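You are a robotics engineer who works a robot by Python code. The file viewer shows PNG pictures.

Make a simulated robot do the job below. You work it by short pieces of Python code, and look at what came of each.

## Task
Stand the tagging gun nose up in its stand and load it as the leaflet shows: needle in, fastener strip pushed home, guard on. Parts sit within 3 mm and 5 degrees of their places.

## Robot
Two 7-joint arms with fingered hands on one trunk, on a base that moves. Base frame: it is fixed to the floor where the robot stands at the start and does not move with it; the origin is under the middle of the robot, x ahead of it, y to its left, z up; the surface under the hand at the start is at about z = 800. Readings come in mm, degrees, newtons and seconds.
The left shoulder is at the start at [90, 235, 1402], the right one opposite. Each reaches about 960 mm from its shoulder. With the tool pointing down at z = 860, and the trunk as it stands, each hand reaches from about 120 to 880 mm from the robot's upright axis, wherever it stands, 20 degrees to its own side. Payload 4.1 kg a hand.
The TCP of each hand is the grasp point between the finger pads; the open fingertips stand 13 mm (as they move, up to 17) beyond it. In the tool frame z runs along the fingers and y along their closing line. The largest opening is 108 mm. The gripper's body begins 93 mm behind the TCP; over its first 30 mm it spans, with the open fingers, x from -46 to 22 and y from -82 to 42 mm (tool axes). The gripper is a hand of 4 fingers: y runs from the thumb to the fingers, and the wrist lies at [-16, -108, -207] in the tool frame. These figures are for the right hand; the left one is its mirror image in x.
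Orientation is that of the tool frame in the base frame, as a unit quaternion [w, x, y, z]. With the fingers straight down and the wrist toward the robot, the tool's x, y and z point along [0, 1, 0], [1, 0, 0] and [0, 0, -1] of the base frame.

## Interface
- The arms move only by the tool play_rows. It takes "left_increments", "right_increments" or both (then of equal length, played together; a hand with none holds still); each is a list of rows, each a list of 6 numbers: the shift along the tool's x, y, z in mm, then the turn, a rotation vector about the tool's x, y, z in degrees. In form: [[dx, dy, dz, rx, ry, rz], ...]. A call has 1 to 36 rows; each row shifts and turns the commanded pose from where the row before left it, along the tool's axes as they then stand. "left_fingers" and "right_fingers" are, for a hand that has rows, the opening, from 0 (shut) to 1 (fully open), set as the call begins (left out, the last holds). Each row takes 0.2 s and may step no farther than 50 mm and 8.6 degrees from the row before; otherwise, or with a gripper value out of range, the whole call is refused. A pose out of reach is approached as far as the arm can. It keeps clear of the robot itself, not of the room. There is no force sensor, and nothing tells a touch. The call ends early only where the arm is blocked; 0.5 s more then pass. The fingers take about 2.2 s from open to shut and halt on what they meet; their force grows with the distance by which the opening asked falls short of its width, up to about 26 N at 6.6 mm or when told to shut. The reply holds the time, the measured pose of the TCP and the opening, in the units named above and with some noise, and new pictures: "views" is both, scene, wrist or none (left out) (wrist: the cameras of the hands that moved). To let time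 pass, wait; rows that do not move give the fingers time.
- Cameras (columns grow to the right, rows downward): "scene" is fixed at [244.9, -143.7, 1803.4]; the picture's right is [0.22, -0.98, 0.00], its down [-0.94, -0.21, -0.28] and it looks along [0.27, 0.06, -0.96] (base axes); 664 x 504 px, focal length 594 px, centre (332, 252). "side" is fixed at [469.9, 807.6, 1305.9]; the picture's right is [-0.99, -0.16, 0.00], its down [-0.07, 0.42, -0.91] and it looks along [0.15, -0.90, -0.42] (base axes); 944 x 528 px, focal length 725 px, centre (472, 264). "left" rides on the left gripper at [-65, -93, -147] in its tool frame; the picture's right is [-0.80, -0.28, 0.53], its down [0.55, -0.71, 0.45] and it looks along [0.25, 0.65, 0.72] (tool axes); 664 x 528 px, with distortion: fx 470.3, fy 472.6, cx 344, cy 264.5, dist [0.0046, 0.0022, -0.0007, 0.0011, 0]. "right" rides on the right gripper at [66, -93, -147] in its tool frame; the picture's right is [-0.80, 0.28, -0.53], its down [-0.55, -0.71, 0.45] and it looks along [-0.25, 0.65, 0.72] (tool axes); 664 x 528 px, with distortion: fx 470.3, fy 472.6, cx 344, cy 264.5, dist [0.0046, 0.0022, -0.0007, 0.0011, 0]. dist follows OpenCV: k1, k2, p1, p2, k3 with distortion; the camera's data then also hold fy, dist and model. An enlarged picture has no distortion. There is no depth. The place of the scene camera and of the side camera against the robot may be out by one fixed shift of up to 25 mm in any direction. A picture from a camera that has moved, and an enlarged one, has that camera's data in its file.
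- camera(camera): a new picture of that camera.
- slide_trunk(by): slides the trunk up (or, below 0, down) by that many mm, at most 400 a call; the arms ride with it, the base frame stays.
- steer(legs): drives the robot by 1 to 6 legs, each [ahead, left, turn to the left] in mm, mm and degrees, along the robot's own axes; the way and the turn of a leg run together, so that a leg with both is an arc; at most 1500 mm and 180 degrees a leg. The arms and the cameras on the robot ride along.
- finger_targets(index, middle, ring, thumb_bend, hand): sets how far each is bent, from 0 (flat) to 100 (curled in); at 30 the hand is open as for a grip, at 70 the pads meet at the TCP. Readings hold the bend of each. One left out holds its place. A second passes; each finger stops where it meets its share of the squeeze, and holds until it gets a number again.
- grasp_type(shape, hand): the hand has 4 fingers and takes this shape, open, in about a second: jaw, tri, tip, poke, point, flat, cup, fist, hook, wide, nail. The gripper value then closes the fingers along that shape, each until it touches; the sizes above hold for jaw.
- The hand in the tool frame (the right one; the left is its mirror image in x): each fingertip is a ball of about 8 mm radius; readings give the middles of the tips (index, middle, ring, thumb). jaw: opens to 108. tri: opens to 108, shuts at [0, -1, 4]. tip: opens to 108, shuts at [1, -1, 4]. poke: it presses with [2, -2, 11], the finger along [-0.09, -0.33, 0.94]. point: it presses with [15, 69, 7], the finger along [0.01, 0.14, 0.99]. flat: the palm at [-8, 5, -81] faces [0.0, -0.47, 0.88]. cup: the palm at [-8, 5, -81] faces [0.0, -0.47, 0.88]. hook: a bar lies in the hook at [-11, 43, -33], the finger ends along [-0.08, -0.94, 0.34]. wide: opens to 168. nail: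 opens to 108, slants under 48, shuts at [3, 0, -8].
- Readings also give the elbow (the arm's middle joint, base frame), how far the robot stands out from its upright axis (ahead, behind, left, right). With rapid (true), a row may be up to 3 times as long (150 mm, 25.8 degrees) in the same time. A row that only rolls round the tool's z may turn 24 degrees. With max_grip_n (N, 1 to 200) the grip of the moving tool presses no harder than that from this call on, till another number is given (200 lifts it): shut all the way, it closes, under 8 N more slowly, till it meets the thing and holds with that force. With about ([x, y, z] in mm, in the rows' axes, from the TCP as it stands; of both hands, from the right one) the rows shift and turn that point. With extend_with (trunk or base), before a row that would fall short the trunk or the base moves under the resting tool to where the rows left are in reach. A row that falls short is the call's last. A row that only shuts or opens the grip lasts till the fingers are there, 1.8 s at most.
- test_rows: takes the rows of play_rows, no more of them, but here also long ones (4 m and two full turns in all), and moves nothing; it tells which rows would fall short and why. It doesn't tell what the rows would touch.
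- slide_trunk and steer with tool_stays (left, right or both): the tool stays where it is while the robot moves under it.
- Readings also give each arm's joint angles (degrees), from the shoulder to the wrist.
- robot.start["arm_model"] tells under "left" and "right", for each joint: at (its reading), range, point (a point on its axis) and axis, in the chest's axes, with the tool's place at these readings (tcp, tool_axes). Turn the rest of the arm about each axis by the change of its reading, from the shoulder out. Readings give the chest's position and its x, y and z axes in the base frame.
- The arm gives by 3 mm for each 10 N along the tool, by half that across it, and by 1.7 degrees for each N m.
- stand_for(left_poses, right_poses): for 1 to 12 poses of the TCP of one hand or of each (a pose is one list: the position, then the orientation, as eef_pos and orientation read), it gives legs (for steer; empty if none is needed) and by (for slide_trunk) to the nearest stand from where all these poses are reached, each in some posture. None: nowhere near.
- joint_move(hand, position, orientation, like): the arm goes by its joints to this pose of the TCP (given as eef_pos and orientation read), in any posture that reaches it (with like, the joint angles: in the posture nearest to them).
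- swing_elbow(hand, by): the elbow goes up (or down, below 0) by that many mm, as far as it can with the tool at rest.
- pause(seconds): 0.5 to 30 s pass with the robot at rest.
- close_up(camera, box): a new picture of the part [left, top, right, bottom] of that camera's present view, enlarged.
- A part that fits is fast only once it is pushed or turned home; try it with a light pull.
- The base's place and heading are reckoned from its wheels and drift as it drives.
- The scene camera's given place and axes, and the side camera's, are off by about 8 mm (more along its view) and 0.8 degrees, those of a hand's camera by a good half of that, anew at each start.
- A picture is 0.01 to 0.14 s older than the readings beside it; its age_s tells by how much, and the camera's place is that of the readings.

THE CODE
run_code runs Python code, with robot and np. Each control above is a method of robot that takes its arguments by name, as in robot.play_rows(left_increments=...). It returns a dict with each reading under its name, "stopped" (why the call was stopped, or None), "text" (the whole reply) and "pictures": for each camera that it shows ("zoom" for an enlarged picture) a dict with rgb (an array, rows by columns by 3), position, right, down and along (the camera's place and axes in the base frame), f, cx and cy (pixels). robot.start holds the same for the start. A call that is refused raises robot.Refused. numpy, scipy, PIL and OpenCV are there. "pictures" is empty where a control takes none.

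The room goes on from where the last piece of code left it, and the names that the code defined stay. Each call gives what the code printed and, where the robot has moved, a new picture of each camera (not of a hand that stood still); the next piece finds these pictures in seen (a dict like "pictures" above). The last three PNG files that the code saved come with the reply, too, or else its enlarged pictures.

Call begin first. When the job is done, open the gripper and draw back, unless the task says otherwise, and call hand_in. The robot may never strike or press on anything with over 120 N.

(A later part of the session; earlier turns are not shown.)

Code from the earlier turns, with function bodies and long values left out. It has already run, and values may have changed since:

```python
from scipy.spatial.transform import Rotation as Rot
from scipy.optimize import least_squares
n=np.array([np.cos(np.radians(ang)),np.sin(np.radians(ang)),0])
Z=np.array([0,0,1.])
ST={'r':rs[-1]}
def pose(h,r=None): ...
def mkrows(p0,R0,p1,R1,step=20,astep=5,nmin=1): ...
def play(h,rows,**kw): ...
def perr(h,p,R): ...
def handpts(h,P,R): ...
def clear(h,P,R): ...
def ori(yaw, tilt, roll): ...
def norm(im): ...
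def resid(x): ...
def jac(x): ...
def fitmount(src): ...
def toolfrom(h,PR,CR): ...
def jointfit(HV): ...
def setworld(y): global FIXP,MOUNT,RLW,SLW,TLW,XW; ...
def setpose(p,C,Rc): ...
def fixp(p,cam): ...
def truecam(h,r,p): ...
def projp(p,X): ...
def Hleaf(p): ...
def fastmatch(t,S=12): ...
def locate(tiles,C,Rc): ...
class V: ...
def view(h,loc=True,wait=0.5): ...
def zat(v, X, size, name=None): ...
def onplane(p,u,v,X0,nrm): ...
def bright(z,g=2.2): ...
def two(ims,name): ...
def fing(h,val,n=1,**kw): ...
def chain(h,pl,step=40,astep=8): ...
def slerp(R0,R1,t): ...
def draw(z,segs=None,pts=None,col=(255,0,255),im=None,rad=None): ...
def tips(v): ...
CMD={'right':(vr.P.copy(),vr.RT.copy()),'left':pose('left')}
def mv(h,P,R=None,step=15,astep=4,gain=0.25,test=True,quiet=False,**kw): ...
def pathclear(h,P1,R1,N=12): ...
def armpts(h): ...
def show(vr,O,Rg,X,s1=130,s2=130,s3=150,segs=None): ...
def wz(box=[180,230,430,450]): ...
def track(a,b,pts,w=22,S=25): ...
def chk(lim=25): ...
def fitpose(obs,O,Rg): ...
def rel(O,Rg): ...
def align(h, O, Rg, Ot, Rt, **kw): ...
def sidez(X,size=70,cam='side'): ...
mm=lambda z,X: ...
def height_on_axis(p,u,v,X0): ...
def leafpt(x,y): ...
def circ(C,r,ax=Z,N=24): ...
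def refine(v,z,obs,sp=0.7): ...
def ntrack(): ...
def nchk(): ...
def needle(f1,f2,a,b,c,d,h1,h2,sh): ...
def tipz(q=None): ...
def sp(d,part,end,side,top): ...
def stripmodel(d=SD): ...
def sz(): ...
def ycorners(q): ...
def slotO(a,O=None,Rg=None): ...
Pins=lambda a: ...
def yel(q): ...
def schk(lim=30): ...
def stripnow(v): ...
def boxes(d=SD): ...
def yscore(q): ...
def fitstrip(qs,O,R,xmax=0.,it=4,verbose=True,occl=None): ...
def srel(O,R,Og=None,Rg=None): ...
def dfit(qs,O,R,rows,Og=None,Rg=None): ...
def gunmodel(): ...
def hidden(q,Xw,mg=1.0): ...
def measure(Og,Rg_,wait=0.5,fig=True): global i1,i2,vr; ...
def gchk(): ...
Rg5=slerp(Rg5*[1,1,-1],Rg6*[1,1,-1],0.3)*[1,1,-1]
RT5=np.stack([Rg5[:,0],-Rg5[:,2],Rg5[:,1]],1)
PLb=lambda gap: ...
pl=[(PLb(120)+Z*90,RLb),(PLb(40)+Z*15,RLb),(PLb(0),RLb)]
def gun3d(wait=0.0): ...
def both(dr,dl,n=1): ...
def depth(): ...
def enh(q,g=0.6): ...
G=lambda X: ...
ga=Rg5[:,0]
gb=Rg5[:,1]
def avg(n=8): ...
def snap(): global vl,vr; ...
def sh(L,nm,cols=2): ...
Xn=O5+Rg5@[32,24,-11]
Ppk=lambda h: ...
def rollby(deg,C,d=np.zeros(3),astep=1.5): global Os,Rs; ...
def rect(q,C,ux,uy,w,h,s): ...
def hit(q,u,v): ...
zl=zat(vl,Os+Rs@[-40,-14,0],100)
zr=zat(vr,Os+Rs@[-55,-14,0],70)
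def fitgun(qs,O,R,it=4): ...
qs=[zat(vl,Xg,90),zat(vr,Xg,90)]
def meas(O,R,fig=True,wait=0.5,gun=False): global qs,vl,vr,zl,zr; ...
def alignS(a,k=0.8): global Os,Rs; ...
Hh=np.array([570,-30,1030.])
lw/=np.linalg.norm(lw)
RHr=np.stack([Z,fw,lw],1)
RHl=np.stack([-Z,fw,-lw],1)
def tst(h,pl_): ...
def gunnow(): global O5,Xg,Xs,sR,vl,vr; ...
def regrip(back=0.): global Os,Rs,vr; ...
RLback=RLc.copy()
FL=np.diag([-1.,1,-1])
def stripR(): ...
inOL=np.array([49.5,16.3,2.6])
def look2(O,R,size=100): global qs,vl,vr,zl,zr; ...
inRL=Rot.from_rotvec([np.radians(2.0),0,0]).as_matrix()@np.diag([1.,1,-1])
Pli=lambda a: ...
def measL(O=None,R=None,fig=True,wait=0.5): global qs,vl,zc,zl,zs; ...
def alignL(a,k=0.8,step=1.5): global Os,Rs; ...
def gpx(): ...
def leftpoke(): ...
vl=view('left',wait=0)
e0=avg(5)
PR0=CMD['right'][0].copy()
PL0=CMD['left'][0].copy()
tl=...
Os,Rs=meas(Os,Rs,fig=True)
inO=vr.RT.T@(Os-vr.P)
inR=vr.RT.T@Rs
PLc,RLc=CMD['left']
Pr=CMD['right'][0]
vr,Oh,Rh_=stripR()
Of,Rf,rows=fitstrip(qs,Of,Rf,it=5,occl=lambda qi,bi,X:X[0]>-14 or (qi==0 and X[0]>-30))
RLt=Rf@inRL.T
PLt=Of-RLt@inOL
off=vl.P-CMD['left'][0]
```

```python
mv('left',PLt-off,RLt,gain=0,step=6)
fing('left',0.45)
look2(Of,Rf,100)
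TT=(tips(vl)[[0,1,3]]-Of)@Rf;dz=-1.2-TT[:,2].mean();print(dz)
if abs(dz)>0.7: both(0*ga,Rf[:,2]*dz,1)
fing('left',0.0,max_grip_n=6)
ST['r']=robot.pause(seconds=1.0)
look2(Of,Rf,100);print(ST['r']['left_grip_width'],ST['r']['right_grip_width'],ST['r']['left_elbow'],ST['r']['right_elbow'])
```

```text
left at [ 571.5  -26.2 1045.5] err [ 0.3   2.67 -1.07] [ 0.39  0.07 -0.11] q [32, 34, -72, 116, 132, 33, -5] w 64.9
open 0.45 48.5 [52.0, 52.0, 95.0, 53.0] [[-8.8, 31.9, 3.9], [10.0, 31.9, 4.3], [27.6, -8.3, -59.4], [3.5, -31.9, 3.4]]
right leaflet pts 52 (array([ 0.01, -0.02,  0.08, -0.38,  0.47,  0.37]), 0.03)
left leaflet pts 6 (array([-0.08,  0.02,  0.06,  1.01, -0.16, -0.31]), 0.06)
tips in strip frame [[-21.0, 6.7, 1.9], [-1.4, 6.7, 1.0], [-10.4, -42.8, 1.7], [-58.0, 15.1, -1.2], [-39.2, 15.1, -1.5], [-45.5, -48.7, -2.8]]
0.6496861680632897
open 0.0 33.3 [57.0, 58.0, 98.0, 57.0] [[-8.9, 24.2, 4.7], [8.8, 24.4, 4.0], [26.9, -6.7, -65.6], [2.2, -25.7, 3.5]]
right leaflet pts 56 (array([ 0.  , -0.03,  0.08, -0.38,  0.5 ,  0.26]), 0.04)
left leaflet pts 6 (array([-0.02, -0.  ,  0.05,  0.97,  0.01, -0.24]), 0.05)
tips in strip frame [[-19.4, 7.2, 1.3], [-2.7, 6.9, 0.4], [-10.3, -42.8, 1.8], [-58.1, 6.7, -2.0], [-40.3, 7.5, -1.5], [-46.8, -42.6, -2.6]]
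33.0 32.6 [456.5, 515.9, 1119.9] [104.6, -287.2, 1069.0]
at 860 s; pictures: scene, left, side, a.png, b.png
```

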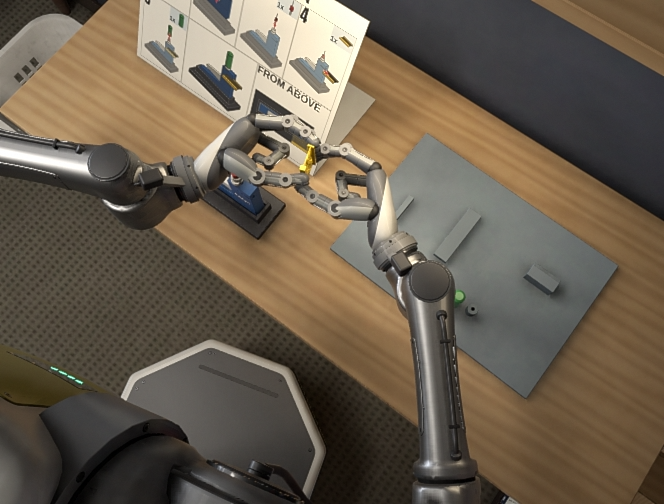

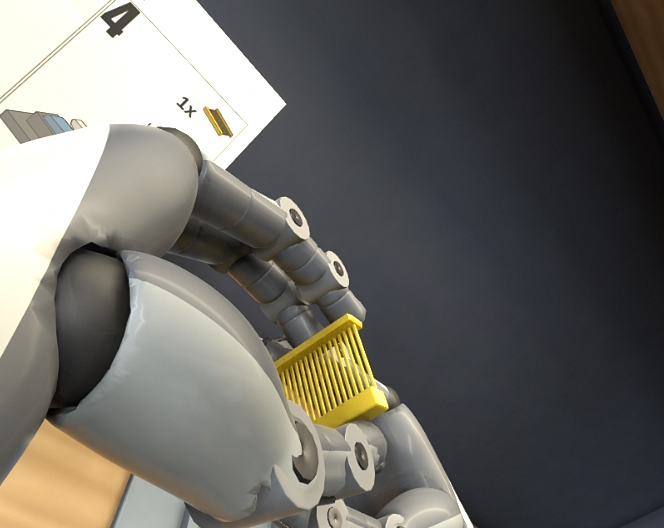

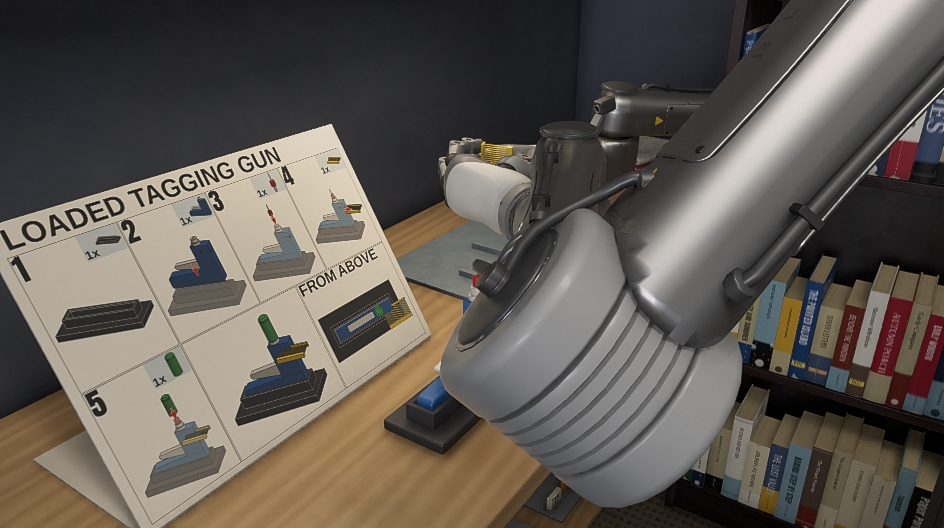

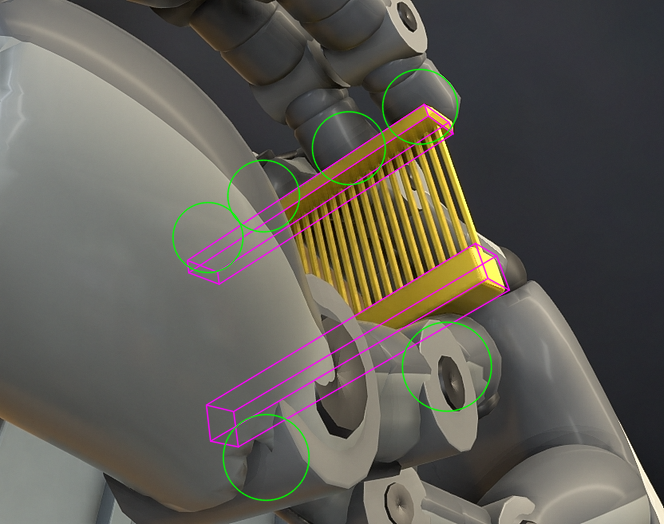

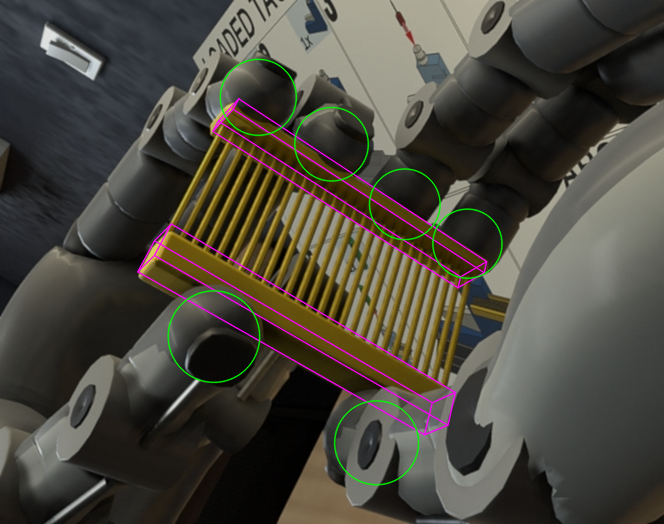

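```python
fing('right',0.55)
Pr,Rr=CMD['right']
mv('right',Pr-Rr[:,2]*40,gain=0,step=8)
look2(Of,Rf,110)
Of,Rf,rows=fitstrip(qs,Of,Rf,it=6,occl=lambda qi,bi,X:(qi==0 and X[0]>-28))
inOL2=vl.RT.T@(Of-vl.P);inRL2=vl.RT.T@Rf;print(inOL2,np.round(inRL2,3))
dfit(qs,Of,Rf,rows)
mv('right',Pr-Rr[:,2]*190+Z*10,gain=0)
Rli=RT5@inRL2.T;Pli=lambda a:slotO(a)-Rli@inOL2
tst('left',[(Pli(-60)+Z*90,Rli),(Pli(-40),Rli),(Pli(24),Rli)])
print(robot.start['arm_model']['left'] if False else [j['range'] for j in robot.start['arm_model']['left']['joints']] if 'joints' in robot.start['arm_model']['left'] else robot.start['arm_model']['left'].keys())
```

```text
open 0.55 59.1 [48.0, 48.0, 95.0, 49.0] [[10.4, 37.4, 3.7], [-9.4, 37.4, 4.1], [-26.9, -7.8, -59.4], [-3.7, -37.8, 2.6]]
right at [ 566.8  -68.6 1009.4] err [ 2.44  1.   -1.6 ] [ 0.38 -0.31 -0.44] q [-8, 35, -12, 109, 120, -34, 2] w 59.1
right leaflet pts 82 (array([ 0.01,  0.06, -0.02, -0.61,  0.21,  0.46]), 0.06)
left leaflet pts 6 (array([-0.04,  0.01,  0.05,  0.92,  0.13, -0.25]), 0.06)
tips in strip frame [[-23.0, 18.5, -39.4], [-3.2, 18.0, -39.5], [-11.2, -57.0, -37.1], [-58.2, 6.6, -1.9], [-40.4, 7.4, -1.4], [-46.9, -42.7, -2.6]]
  strip fit n [28, 61] med 0.128
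[48.8  16.52  2.96] [[ 1.   -0.    0.03]
 [ 0.    1.    0.04]
 [ 0.03  0.04 -1.  ]]
right at [ 545.4 -217.1 1019. ] err [ 2.19  1.   -2.  ] [ 0.38 -0.31 -0.44] q [-9, 40, 4, 96, 132, -54, -2] w 59.1
left left hand would fall short: row 3, 4, 5, 6, 7, 8, 9, 10, 11, 12, 13, 14, 15 (row 3: joint 5 at its end (1 is at the shoulder); short by 21.0 mm and 20.0 degrees; another posture of the arm reaches the last pose; with extend_with the robot looks for a place from which the rows are in reach)
left fingertips at the last pose, as now bent (base frame): [[551.0, 30.0, 898.0], [558.0, 47.0, 898.0], [535.0, 74.0, 972.0], [509.0, 61.0, 897.0]]
dict_keys(['at', 'range', 'point', 'axis', 'slides', 'tcp', 'tool_axes'])
at 867 s; pictures: scene, right, side, a.png, b.png
```

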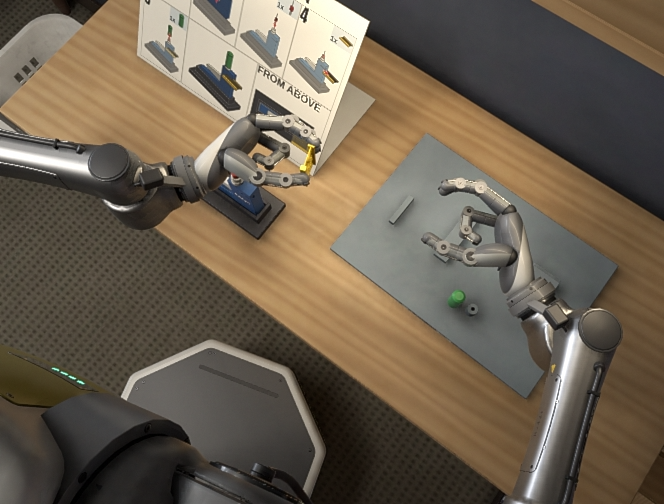

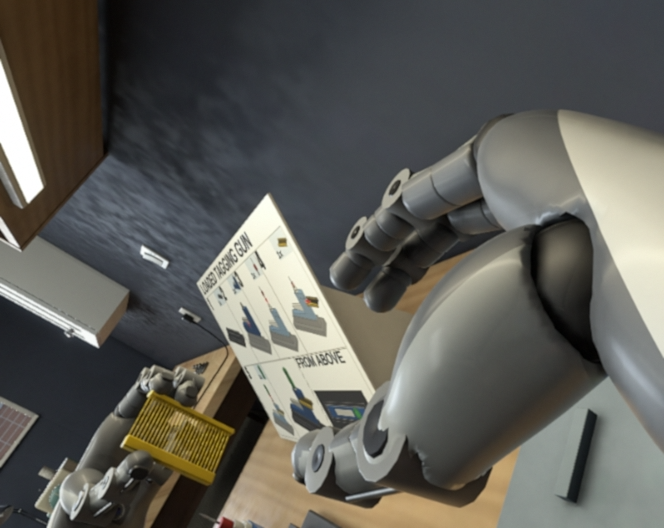

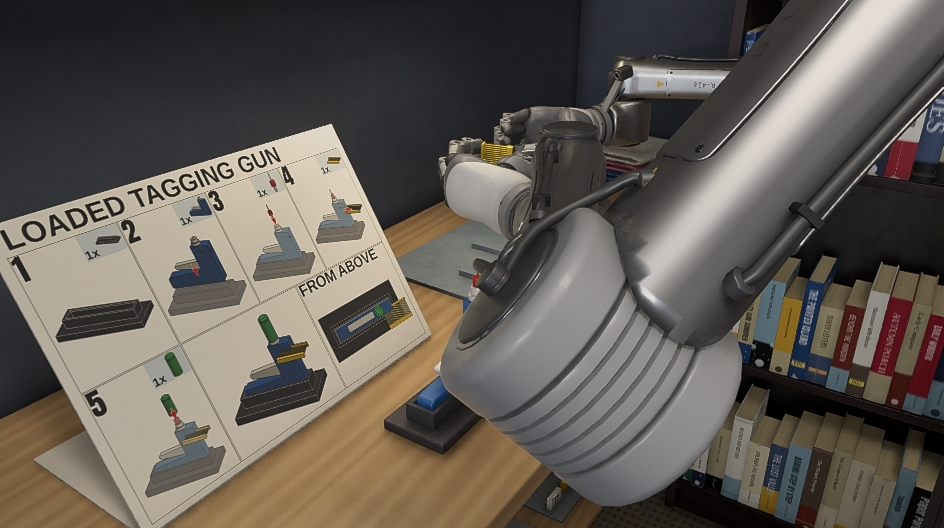

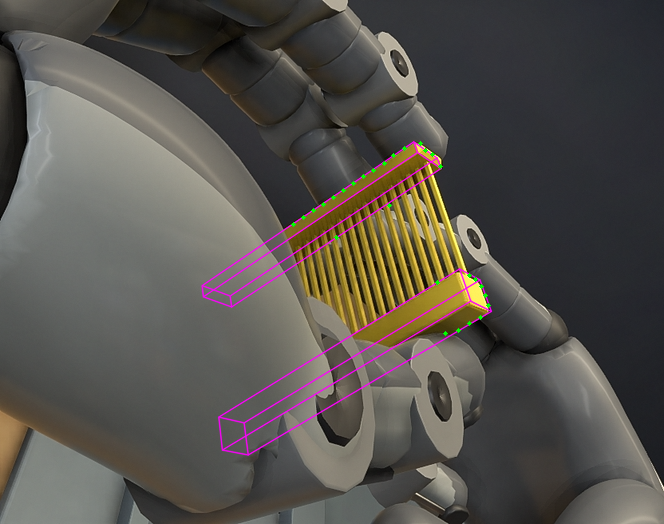

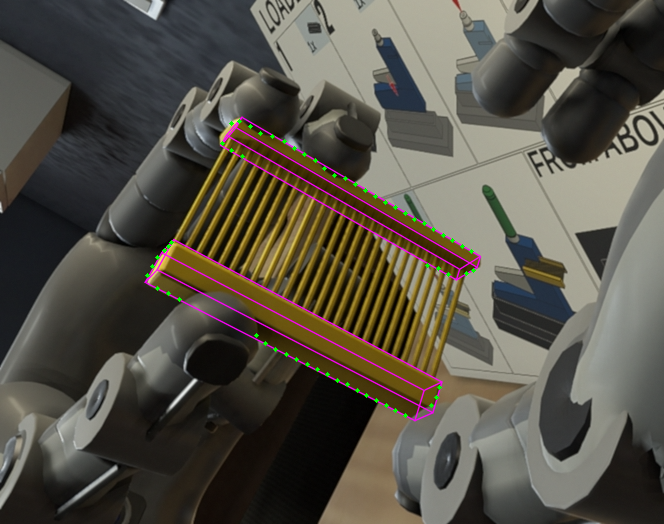

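```python
AM=robot.start['arm_model']
def fk(h,q,r=None):
    r=r or ST['r'];m=AM[h];P=np.array(m['tcp'],float);R=np.array(m['tool_axes'],float).T
    pts=[np.array(p,float) for p in m['point']];out=[p.copy() for p in pts]
    for i in range(6,-1,-1):
        D=Rot.from_rotvec(np.radians(q[i]-m['at'][i])*np.array(m['axis'][i],float)).as_matrix()
        P=pts[i]+D@(P-pts[i]);R=D@R
        for j in range(i+1,7): out[j]=pts[i]+D@(out[j]-pts[i])
    C=np.array(r['chest position']);A=np.array(r['chest axes']).T
    return C+A@P,A@R,[C+A@o for o in out]
print(AM['left']['range'])
ST['r']=robot.pause(seconds=0.5)
print(fk('left',ST['r']['left_joint angles'])[0],pose('left')[0],np.round(fk('left',ST['r']['left_joint angles'])[1]-pose('left')[1],2))
P,R=CMD['left'];mv('left',P+Z*90-n*30,gain=0,step=12)
qa=np.array(ST['r']['left_joint angles'])
def ik(h,P,R,q0):
    def f(q):
        p,Rr,_=fk(h,q);return np.r_[p-P,np.degrees(Rot.from_matrix(Rr@R.T).as_rotvec())*3,(q-q0)*0.02]
    return least_squares(f,q0).x
qb=ik('left',CMD['left'][0],R,np.array([5,9,-47,115,3,-10,88.]));print(qa,np.round(qb))
for t in np.linspace(0,1,7):
    p,Rr,J=fk('left',qa+t*(qb-qa));print(np.round(p),np.round(clear('left',p,Rr)),'elbow',np.round(J[3]),'low',np.round(handpts('left',p,Rr)[:,2].min()))
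```

```text
[[-66.0, 170.0], [-23.0, 147.0], [-147.0, 147.0], [2.0, 144.0], [-164.0, 164.0], [-115.0, 115.0], [-172.0, 172.0]]
[ 567.23  -24.66 1047.96] [ 571.4  -26.3 1045.4] [[ 0. -0. -0.]
 [ 0. -0.  0.]
 [ 0.  0. -0.]]
left at [ 543.4  -15.7 1135.3] err [-0.5   0.72 -1.27] [ 0.44 -0.1  -0.05] q [40, 39, -72, 131, 147, 44, -14] w 33.0
[ 39.9  39.  -72.2 131.1 147.   44.4 -13.8] [ -2.  10. -48. 123.   1. -24.  92.]
[ 540.  -12. 1138.] [161. 279.] elbow [ 492.  537. 1169.] low 1084.0
[ 518.  -30. 1194.] [197. 296.] elbow [ 459.  522. 1127.] low 1101.0
[ 491.  -35. 1226.] [218. 304.] elbow [ 420.  507. 1090.] low 1109.0
[ 474.  -39. 1230.] [224. 306.] elbow [ 376.  490. 1060.] low 1111.0
[ 475.  -44. 1212.] [220. 305.] elbow [ 328.  471. 1036.] low 1110.0
[ 500.  -41. 1179.] [200. 295.] elbow [ 279.  450. 1020.] low 1100.0
[ 544.  -16. 1137.] [155. 278.] elbow [ 229.  428. 1011.] low 1083.0
at 869 s; pictures: scene, left, side
```

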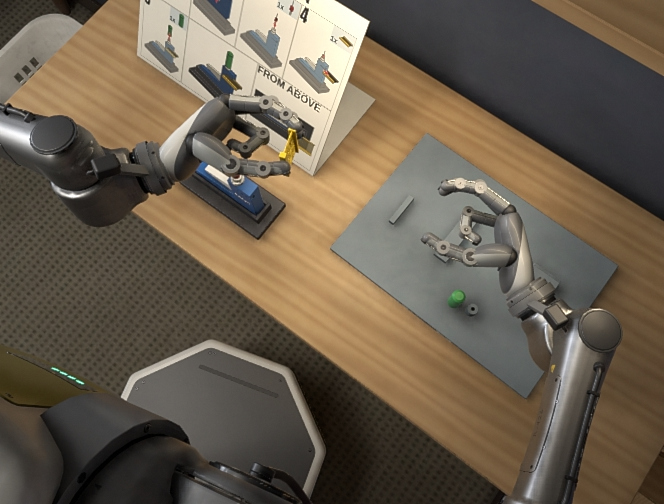

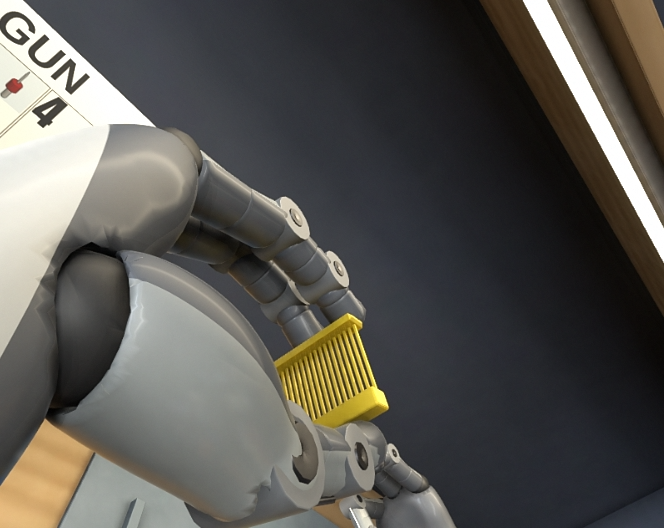

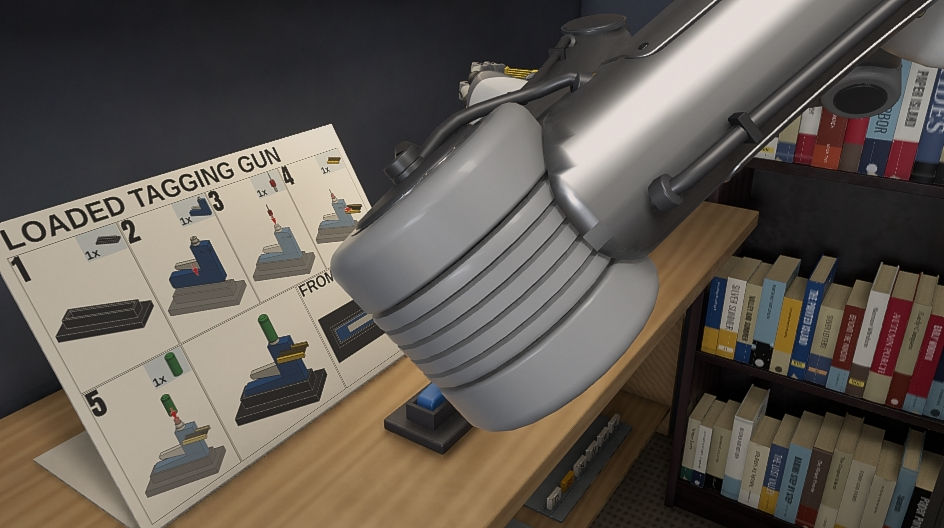

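```python
def jm(h,P,R,like):
    q_=Rot.from_matrix(R).as_quat()
    r=robot.joint_move(hand=h,position=[float(x) for x in P],orientation=[float(q_[3]),*map(float,q_[:3])],like=[float(x) for x in like]);ST['r']=r
    print(r['stopped'],r[h+'_joint angles'],r[h+'_eef_pos'],r[h+'_grip_width']);CMD[h]=(np.array(P,float),R)
jm('left',CMD['left'][0],CMD['left'][1],qb)
tst('left',[(Pli(-60)+Z*90,Rli),(Pli(-40),Rli),(Pli(24),Rli)])
mv('left',Pli(-60)+Z*110,Rli,gain=0,step=12,astep=3.5)
mv('left',Pli(-40),Rli,gain=0,step=10)
mv('left',Pli(-20),Rli,gain=0,step=8)
sR=sidez(Xn,62)
Os,Rs=measL()
```

```text
None [39.7, 38.6, -72.0, 130.8, 146.5, 44.1, -13.5] [544.0, -17.1, 1136.7] 33.0
left left hand would fall short: row 2, 3, 4, 5, 6, 7, 8, 9, 10, 11, 12, 13, 14, 15 (row 2: joint 5 at its end (1 is at the shoulder); short by 14.0 mm and 8.0 degrees; another posture of the arm reaches the last pose; with extend_with the robot looks for a place from which the rows are in reach)
left fingertips at the last pose, as now bent (base frame): [[550.0, 32.0, 897.0], [558.0, 48.0, 898.0], [535.0, 76.0, 972.0], [509.0, 62.0, 897.0]]
left hand would fall short: row 9, 10, 11, 12, 13, 14, 15, 16, 17, 18, 19, 20, 21, 22, 23, 24, 25, 26 (row 9: joint 5 at its end (1 is at the shoulder); short by 5.0 mm and 3.0 degrees; another posture of the arm reaches the last pose; with extend_with the robot looks for a place from which the rows are in reach)
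left fingertips at the last pose, as now bent (base frame): [[516.0, -45.0, 1007.0], [524.0, -29.0, 1008.0], [501.0, -1.0, 1082.0], [475.0, -15.0, 1006.0]]
Traceback (most recent call last):
  File "code165", line 7, in <module>
    mv('left',Pli(-60)+Z*110,Rli,gain=0,step=12,astep=3.5)
    ~~^^^^^^^^^^^^^^^^^^^^^^^^^^^^^^^^^^^^^^^^^^^^^^^^^^^^
  File "code36", line 10, in mv
    if ST['okword'] not in tr['text']: print(tr['text']); raise RuntimeError('not reachable')
                                                          ^^^^^^^^^^^^^^^^^^^^^^^^^^^^^^^^^^^
RuntimeError: not reachable
at 870 s; pictures: scene, side
```

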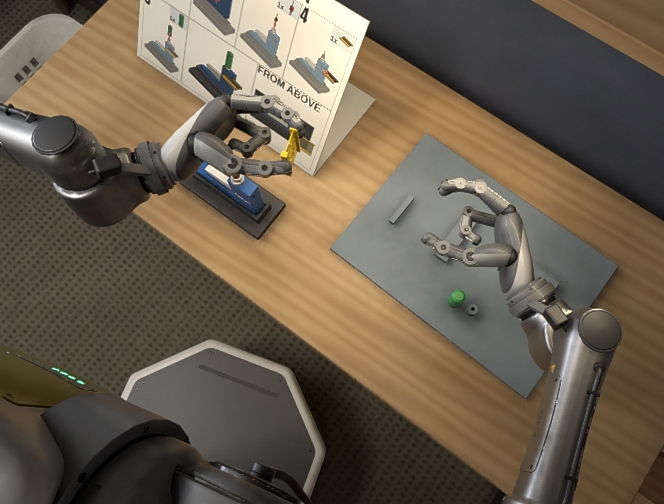

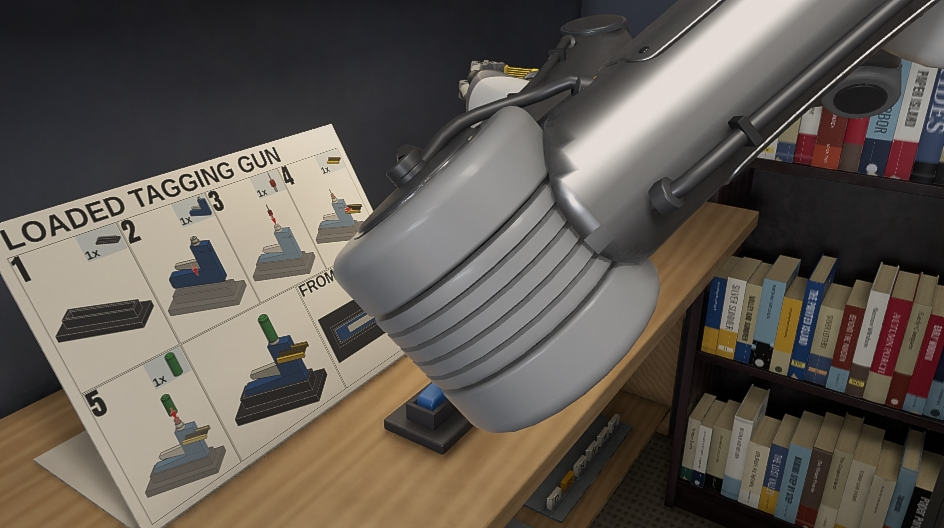

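```python
Ptg=Pli(-70)+Z*125
qa=np.array(ST['r']['left_joint angles']);qb=ik('left',Ptg,Rli,np.array([31,7,-74,121,-5,-105,67.]));print(qa,np.round(qb))
rp=pose('right');RP=handpts('right',*rp)
for t in np.linspace(0,1,9):
    p,Rr,J=fk('left',qa+t*(qb-qa));HP=handpts('left',p,Rr)
    print(np.round(p),np.round(clear('left',p,Rr)),'elbow',np.round(J[3]),'low',np.round(HP[:,2].min()),'to right',np.round(np.linalg.norm(HP[:,None]-RP[None],axis=2).min()))
```

```text
[ 39.7  38.6 -72.  130.8 146.5  44.1 -13.5] [  33.    2.  -76.  116.   -6. -107.   68.]
[ 540.  -15. 1139.] [160. 280.] elbow [ 491.  535. 1167.] low 1085.0 to right 179.0
[ 469.  -56. 1179.] [218. 295.] elbow [ 488.  509. 1149.] low 1100.0 to right 156.0
[ 393.  -75. 1180.] [245. 299.] elbow [ 483.  483. 1132.] low 1104.0 to right 133.0
[ 336.  -83. 1144.] [269. 262.] elbow [ 477.  457. 1117.] low 1067.0 to right 133.0
[ 315.  -87. 1087.] [271. 212.] elbow [ 468.  429. 1104.] low 1017.0 to right 128.0
[ 334.  -89. 1032.] [250. 175.] elbow [ 458.  402. 1093.] low 980.0 to right 97.0
[383. -85. 998.] [203. 158.] elbow [ 447.  374. 1084.] low 963.0 to right 61.0
[444. -69. 997.] [151. 167.] elbow [ 434.  346. 1077.] low 972.0 to right 52.0
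[ 494.  -36. 1026.] [154. 205.] elbow [ 420.  319. 1073.] low 1010.0 to right 132.0
at 870 s; pictures: none, as the robot has not moved
```

```python
Pr,Rr=CMD['right']
Rpk=ori(-15,4,0);Ppk_=np.array([470,-450,1010.])
tst('right',[(Ppk_,Rpk)])
mv('right',Ppk_,Rpk,gain=0)
print(ST['r']['right_elbow'])
RP=handpts('right',*pose('right'));JR=fk('right',ST['r']['right_joint angles'])[2]
RP=np.vstack([RP]+[JR[3]+t*(JR[5]-JR[3]) for t in np.linspace(0,1,6)]+[JR[1]+t*(JR[3]-JR[1]) for t in np.linspace(0,1,6)])
dm=min(np.linalg.norm(handpts('left',*fk('left',qa+t*(qb-qa))[:2])[:,None]-RP[None],axis=2).min() for t in np.linspace(0,1,17));print('min to right arm',dm)
if dm>130: jm('left',Ptg,Rli,qb)
```

```text
right every row is in reach
right fingertips at the last pose, as now bent (base frame): [[506.0, -466.0, 1009.0], [494.0, -481.0, 1009.0], [444.0, -463.0, 1070.0], [439.0, -429.0, 1005.0]]
right at [ 471.5 -448.7 1006.5] err [ 1.5  1.3 -3.5] [ 0.32 -0.25 -0.18] q [-21, 67, -8, 124, 16, -62, 75] w 59.2
[29.6, -426.2, 1250.1]
min to right arm 147.78888386087024
Traceback (most recent call last):
  File "code167", line 9, in <module>
    if dm>130: jm('left',Ptg,Rli,qb)
               ~~^^^^^^^^^^^^^^^^^^^
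  File "code165", line 3, in jm
    r=robot.joint_move(hand=h,position=[float(x) for x in P],orientation=[float(q_[3]),*map(float,q_[:3])],like=[float(x) for x in like]);ST['r']=r
Refused: it found no way there; nothing moved
at 875 s; pictures: scene, right, side
```

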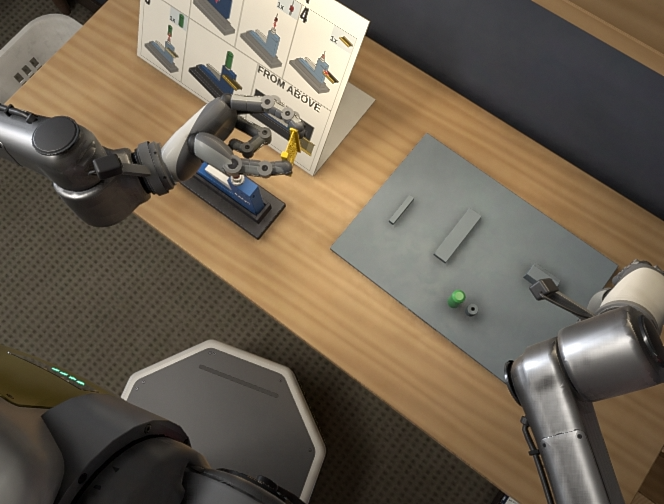

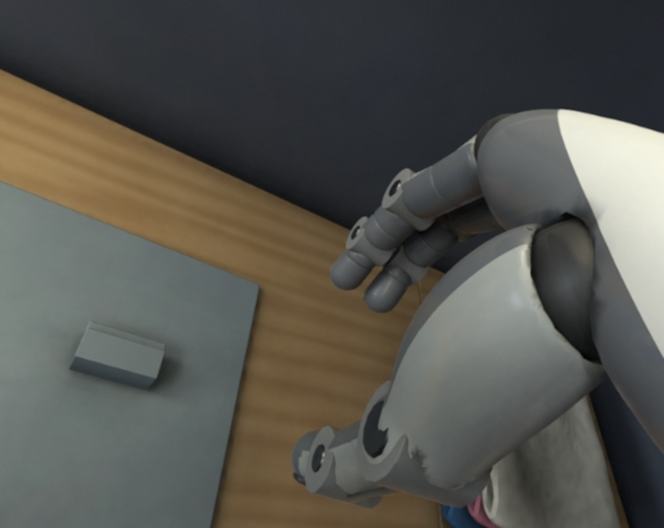

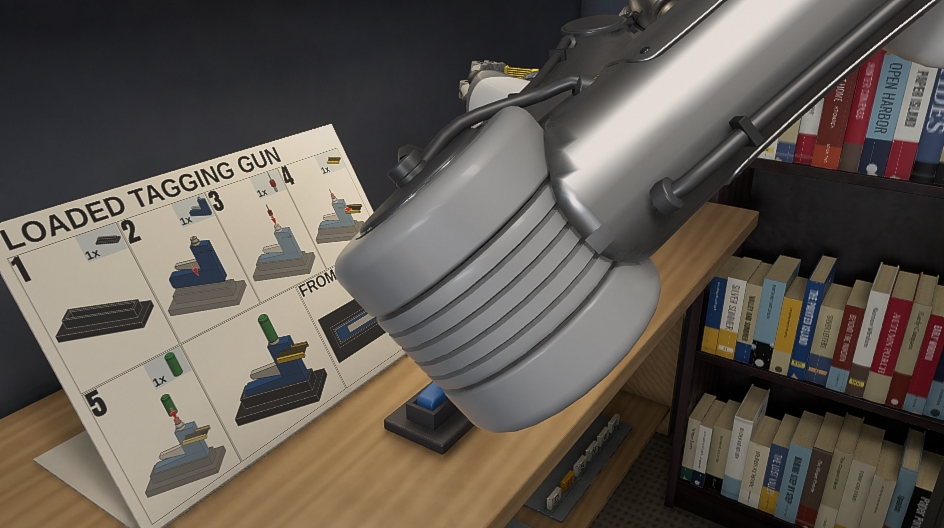

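```python
best=[]
P0_,R0_=CMD['left']
for tilt in(15,25,35):
  for q0 in([10,20,-58,120,5,-35,85],[20,20,-65,122,10,-35,85],[5,25,-50,120,20,-30,75]):
    Rm=slerp(R0_,Rli,tilt/90);Pm=P0_+np.array([10,10,-20.])
    q=ik('left',Pm,Rm,np.array(q0,float));dev=[];low=[];cl=[]
    for t in np.linspace(0,1,13):
        p,Rr,J=fk('left',qa+t*(q-qa));dev.append(np.linalg.norm(p-(P0_+t*(Pm-P0_))));low.append(handpts('left',p,Rr)[:,2].min());cl.append(clear('left',p,Rr)[0])
    print(tilt,np.round(q),round(max(dev)),round(min(low)),round(min(cl)),np.round(fk('left',q)[2][3]));best.append((Pm,Rm,q))
```

```text
15 [  5.  16. -50. 126.   1. -37.  90.] 134 1059 144 [ 281.  459. 1022.]
15 [  6.  17. -50. 125.   0. -37.  91.] 133 1059 144 [ 284.  462. 1023.]
15 [  2.  12. -46. 127.   7. -40.  80.] 145 1059 144 [ 256.  434. 1014.]
25 [ 11.  19. -52. 128.   0. -48.  89.] 149 1059 146 [ 322.  465. 1033.]
25 [ 12.  20. -54. 128.  -1. -48.  92.] 147 1059 146 [ 330.  471. 1037.]
25 [  8.  14. -48. 129.   4. -50.  81.] 159 1059 146 [ 294.  441. 1021.]
35 [ 17.  20. -55. 130.   1. -60.  88.] 165 1061 148 [ 363.  462. 1047.]
35 [ 19.  22. -57. 130.   0. -59.  91.] 162 1061 148 [ 376.  471. 1055.]
35 [ 14.  15. -51. 131.   3. -62.  80.] 173 1061 148 [ 336.  440. 1033.]
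at 875 s; pictures: none, as the robot has not moved
```

```python
Pm,Rm,q=best[4]
try:
    jm('left',Pm,Rm,q)
    tst('left',[(Pli(-60)+Z*110,Rli),(Pli(-40),Rli),(Pli(24),Rli)])
except robot.Refused as ex: print(ex)
```

```text
it found no way there; nothing moved
at 875 s; pictures: scene, side
```

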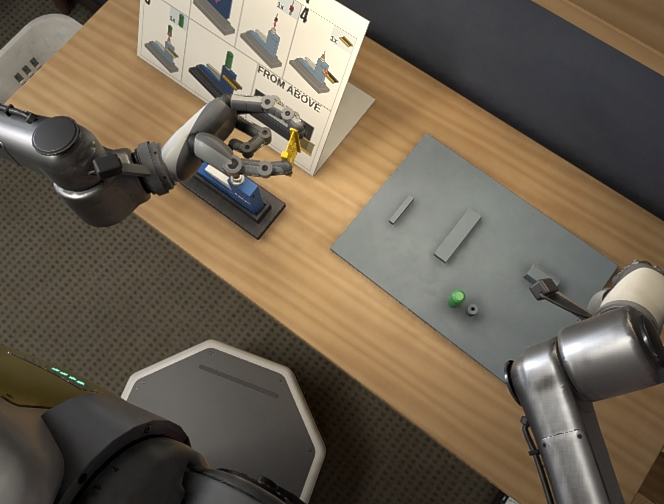

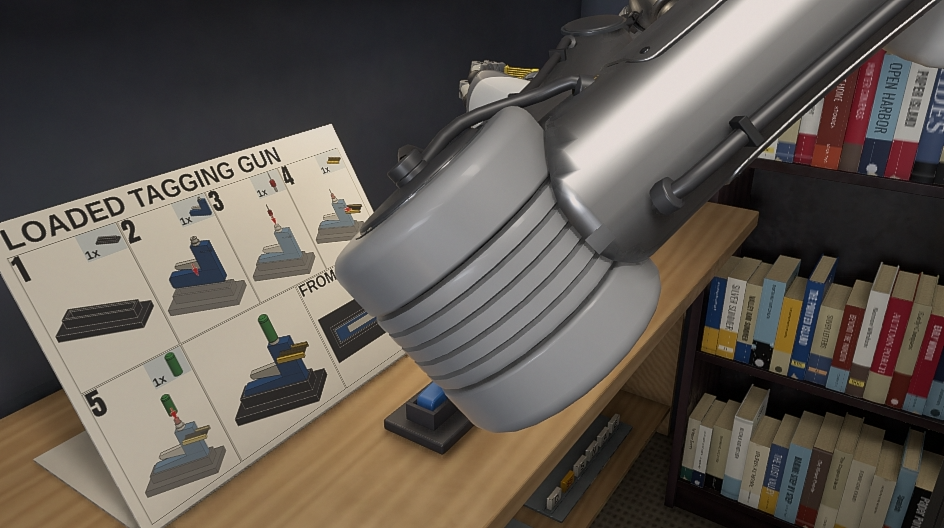

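```python
A1=(Hh+lw*100+Z*40,RHl);A2=(Hh+lw*230+Z*50,RHl);A3=(pl[0][0]+Z*90,RLback);A4=(Pli(-25)+Z*150,Rli)
def tst(h,pl_,N=5):
    p0,R0=pose(h);rows=[]
    for p,R in pl_: rows+=mkrows(p0,R0,np.array(p),R,1e9,1e9,N);p0,R0=np.array(p),R
    print(h,robot.test_rows(**{h+'_increments':rows})['text'][:300])
tst('left',[A1,A2,A3,A4,(Pli(-50)+Z*60,Rli),(Pli(-30),Rli)],6)
tst('left',[A1,A2,(Hh+lw*200+Z*50-n*30,slerp(RHl,Rli,0.4)),(Pli(-60)+Z*130,Rli),(Pli(-30),Rli)],6)
```

```text
left left hand would fall short: row 21, 22, 23, 24, 25, 26, 27, 28, 29, 30, 31, 32, 33, 34, 35, 36 (row 21: joint 3, 5 at its end (1 is at the shoulder); short by 15.0 mm and 4.0 degrees; another posture of the arm reaches the last pose; with extend_with the robot looks for a place from which the rows a
left left hand would fall short: row 20, 21, 22, 23, 24, 25, 26, 27, 28, 29, 30 (row 20: joint 3, 5 at its end (1 is at the shoulder); short by 8.0 mm and 2.0 degrees; another posture of the arm reaches the last pose; with extend_with the robot looks for a place from which the rows are in reach)
left fin
at 875 s; pictures: scene, side
```

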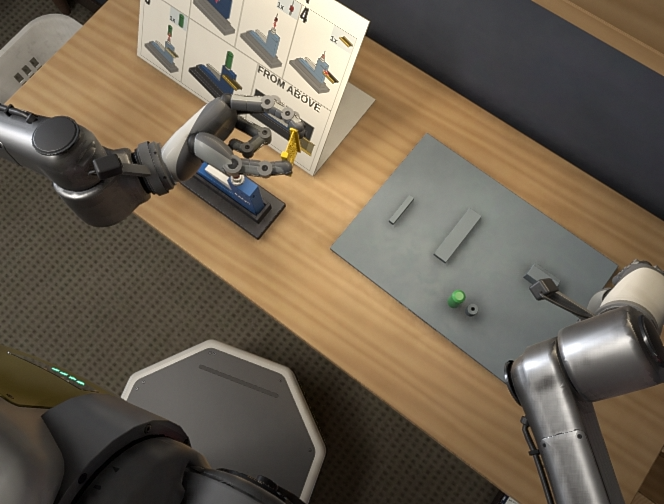

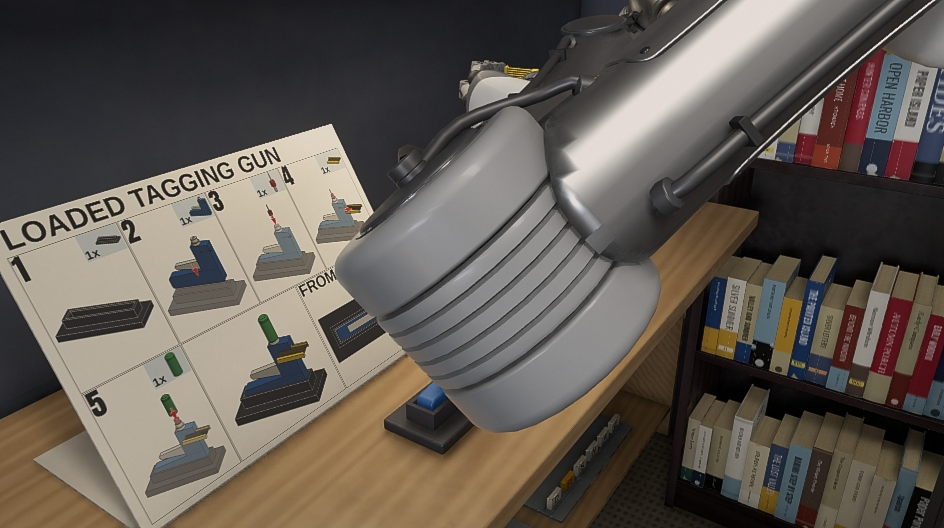

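```python
ST['r']=robot.pause(seconds=0.5);qa=np.array(ST['r']['left_joint angles'])
def seg(q0,q1,N): return [q0+(q1-q0)*t for t in np.linspace(0,1,N+1)[1:]]
q1=qa.copy();q1[5]=-30
q2=q1.copy();q2[4]=10;q2[6]=qa[6]+(qa[4]-10)*0.75;q2[5]=-40
path=seg(qa,q1,6)+seg(q1,q2,8)
p0_,r0_,_=fk('left',qa);Pc,Rc_=CMD['left']
PP=[]
for q in path:
    p,Rr,J=fk('left',q);PP.append((p+(Pc-p0_),Rr@r0_.T@Rc_));print(np.round(q),np.round(p),np.round(clear('left',p,Rr)),round(handpts('left',p,Rr)[:,2].min()))
tst('left',PP+[(Pli(-60)+Z*120,Rli)]*1,2)
def tst2(h,pl_,Ns):
    p0,R0=pose(h);rows=[]
    for (p,R),N in zip(pl_,Ns): rows+=mkrows(p0,R0,np.array(p),R,1e9,1e9,N);p0,R0=np.array(p),R
    print(h,robot.test_rows(**{h+'_increments':rows})['text'][:300])
tst2('left',PP+[(Pli(-60)+Z*120,Rli),(Pli(-30),Rli)],[2]*14+[6,2])
```

```text
[ 40.  39. -72. 131. 146.  32. -13.] [ 492.  -29. 1148.] [195. 287.] 1092
[ 40.  39. -72. 131. 146.  19. -13.] [ 443.  -33. 1156.] [229. 290.] 1095
[ 40.  39. -72. 131. 146.   7. -13.] [ 393.  -26. 1163.] [251. 293.] 1098
[ 40.  39. -72. 131. 146.  -5. -13.] [ 346.   -9. 1168.] [279. 295.] 1100
[ 40.  39. -72. 131. 146. -18. -13.] [ 304.   19. 1172.] [313. 296.] 1101
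[ 40.  39. -72. 131. 146. -30. -13.] [ 269.   54. 1173.] [350. 297.] 1102
[ 40.  39. -72. 131. 129. -31.  -1.] [ 283.   49. 1138.] [325. 268.] 1073
[ 40.  39. -72. 131. 112. -32.  12.] [ 306.   41. 1107.] [296. 241.] 1046
[ 40.  39. -72. 131.  95. -34.  25.] [ 337.   33. 1083.] [266. 222.] 1027
[ 40.  39. -72. 131.  78. -35.  38.] [ 374.   23. 1069.] [239. 212.] 1017
[ 40.  39. -72. 131.  61. -36.  51.] [ 415.   13. 1065.] [219. 211.] 1016
[ 40.  39. -72. 131.  44. -38.  63.] [ 455.    5. 1073.] [204. 218.] 1023
[ 40.  39. -72. 131.  27. -39.  76.] [ 493.   -2. 1093.] [179. 234.] 1039
[ 40.  39. -72. 131.  10. -40.  89.] [ 525.   -7. 1124.] [170. 258.] 1063
left every row is in reach
left fingertips at the last pose, as now bent (base frame): [[516.0, -45.0, 1017.0], [524.0, -28.0, 1018.0], [501.0, -1.0, 1092.0], [475.0, -14.0, 1016.0]]
left every row is in reach
left fingertips at the last pose, as now bent (base frame): [[528.0, -17.0, 897.0], [536.0, -1.0, 898.0], [513.0, 27.0, 972.0], [487.0, 13.0, 896.0]]
at 876 s; pictures: scene, side
```

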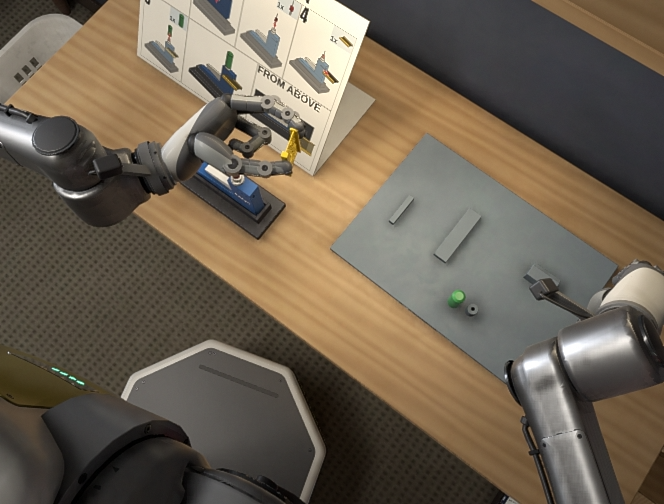

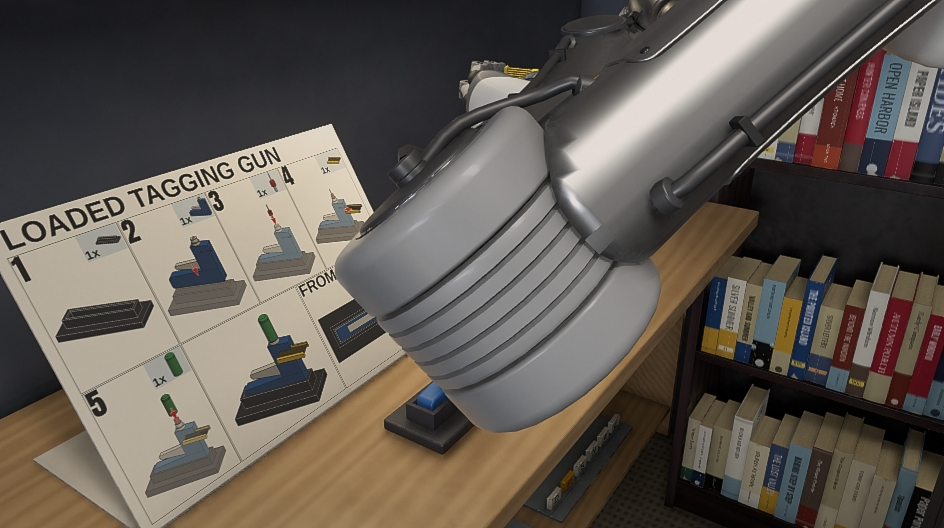

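```python
q1=qa.copy();q1[5]=-13
q2=q1.copy();q2[4]=10;q2[6]=qa[6]+(qa[4]-10)*0.75;q2[5]=-38
path=seg(qa,q1,6)+seg(q1,q2,8);PP=[]
for q in path:
    p,Rr,J=fk('left',q);PP.append((p+(Pc-p0_),Rr@r0_.T@Rc_))
print(np.round([p for p,_ in PP]).tolist())
p0,R0=pose('left');rows=[]
for (p,R),N in zip(PP+[(Pli(-60)+Z*120,Rli),(Pli(-30),Rli)],[2]*14+[6,2]): rows+=mkrows(p0,R0,np.array(p),R,1e9,1e9,N);p0,R0=np.array(p),R
tx=robot.test_rows(left_increments=rows)['text'];print(tx[:200])
if ST['okword'] in tx:
    for grp in(PP[:6],PP[6:]):
        p0,R0=CMD['left'];rows=[]
        for p,R in grp: rows+=mkrows(p0,R0,p,R,12,3.5);p0,R0=p,R
        r=play('left',rows);print(r['stopped'],r['left_joint angles'],r['left_grip_width'],perr('left',p0,R0))
        if r['stopped']: CMD['left']=pose('left');break
        CMD['left']=(p0,R0)
```

```text
[[508.0, -28.0, 1143.0], [470.0, -34.0, 1150.0], [431.0, -33.0, 1156.0], [394.0, -26.0, 1161.0], [357.0, -13.0, 1165.0], [324.0, 6.0, 1168.0], [331.0, 7.0, 1148.0], [345.0, 6.0, 1128.0], [364.0, 4.0, 1110.0], [390.0, 1.0, 1096.0], [421.0, -3.0, 1089.0], [456.0, -7.0, 1091.0], [492.0, -10.0, 1104.0], [524.0, -11.0, 1127.0]]
every row is in reach
left fingertips at the last pose, as now bent (base frame): [[529.0, -18.0, 898.0], [536.0, -1.0, 899.0], [513.0, 26.0, 973.0], [488.0, 13.0, 897.0]]
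None [37.3, 38.6, -70.9, 132.8, 134.1, -12.9, -2.3] 33.0 (array([ 0.06, -0.2 ,  0.67]), array([ 0.1 , -0.14, -0.13]))
None [98.0, 35.8, -114.0, 132.7, 158.9, 46.1, -13.9] 32.7 (array([-1.15,  1.35,  1.03]), array([ 0.14, -0.13, -0.16]))
at 886 s; pictures: scene, left, side
```

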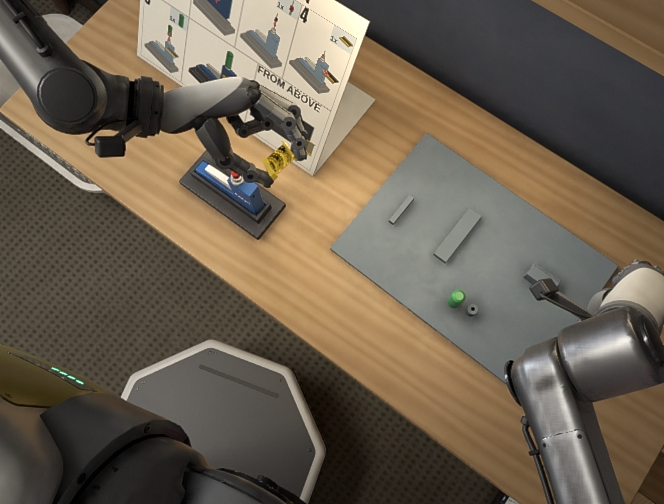

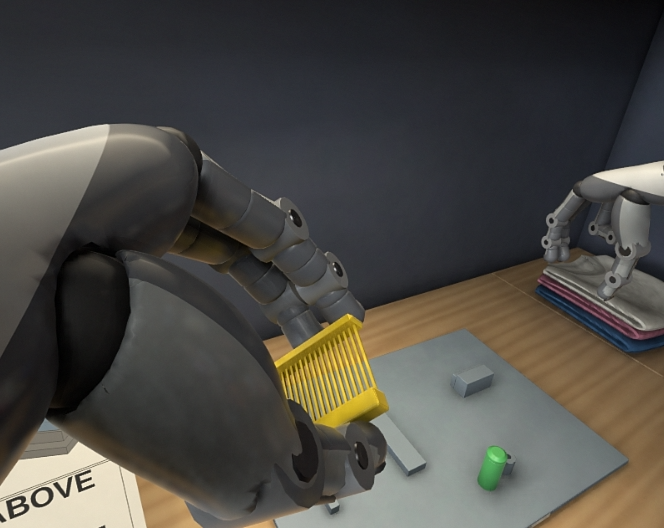

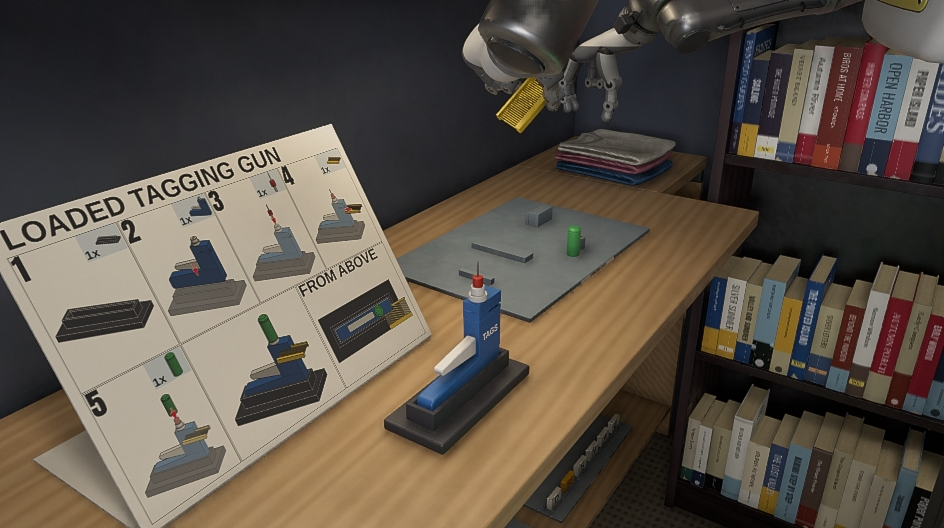

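```python
print(ST['r']['left_elbow'],ST['r']['chest position'])
tst('left',[(Pli(-60)+Z*120,Rli),(Pli(-40),Rli),(Pli(25),Rli)],8)
mv('left',Pli(-60)+Z*120,Rli,gain=0,step=12,astep=3.5);print(ST['r']['left_elbow'])
mv('left',Pli(-45)+Z*10,Rli,gain=0,step=10);print(ST['r']['left_elbow'])
mv('left',Pli(-22),Rli,gain=0,step=8)
sR=sidez(Xn,62)
Os,Rs=measL()
```

```text
[609.4, 402.6, 1486.0] [113.7, 154.0, 1395.2]
left left hand would fall short: row 2, 3, 4, 5, 6, 7, 8, 9, 10, 11, 12, 13, 14, 15, 16 (row 2: joint 5 at its end (1 is at the shoulder); short by 4.0 mm and 2.0 degrees; another posture of the arm reaches the last pose; with extend_with the robot looks for a place from which the rows are in reach)
left
left hand would fall short: row 4, 5, 6, 7, 8, 9, 10, 11, 12, 13, 14, 15 (row 4: joint 5 at its end (1 is at the shoulder); short by 6.0 mm and 3.0 degrees; another posture of the arm reaches the last pose; with extend_with the robot looks for a place from which the rows are in reach)
left fingertips at the last pose, as now bent (base frame): [[516.0, -46.0, 1017.0], [523.0, -30.0, 1018.0], [501.0, -2.0, 1092.0], [475.0, -15.0, 1017.0]]
Traceback (most recent call last):
  File "code173", line 3, in <module>
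    mv('left',Pli(-60)+Z*120,Rli,gain=0,step=12,astep=3.5);print(ST['r']['left_elbow'])
    ~~^^^^^^^^^^^^^^^^^^^^^^^^^^^^^^^^^^^^^^^^^^^^^^^^^^^^
  File "code36", line 10, in mv
    if ST['okword'] not in tr['text']: print(tr['text']); raise RuntimeError('not reachable')
                                                          ^^^^^^^^^^^^^^^^^^^^^^^^^^^^^^^^^^^
RuntimeError: not reachable
at 886 s; pictures: scene, side
```

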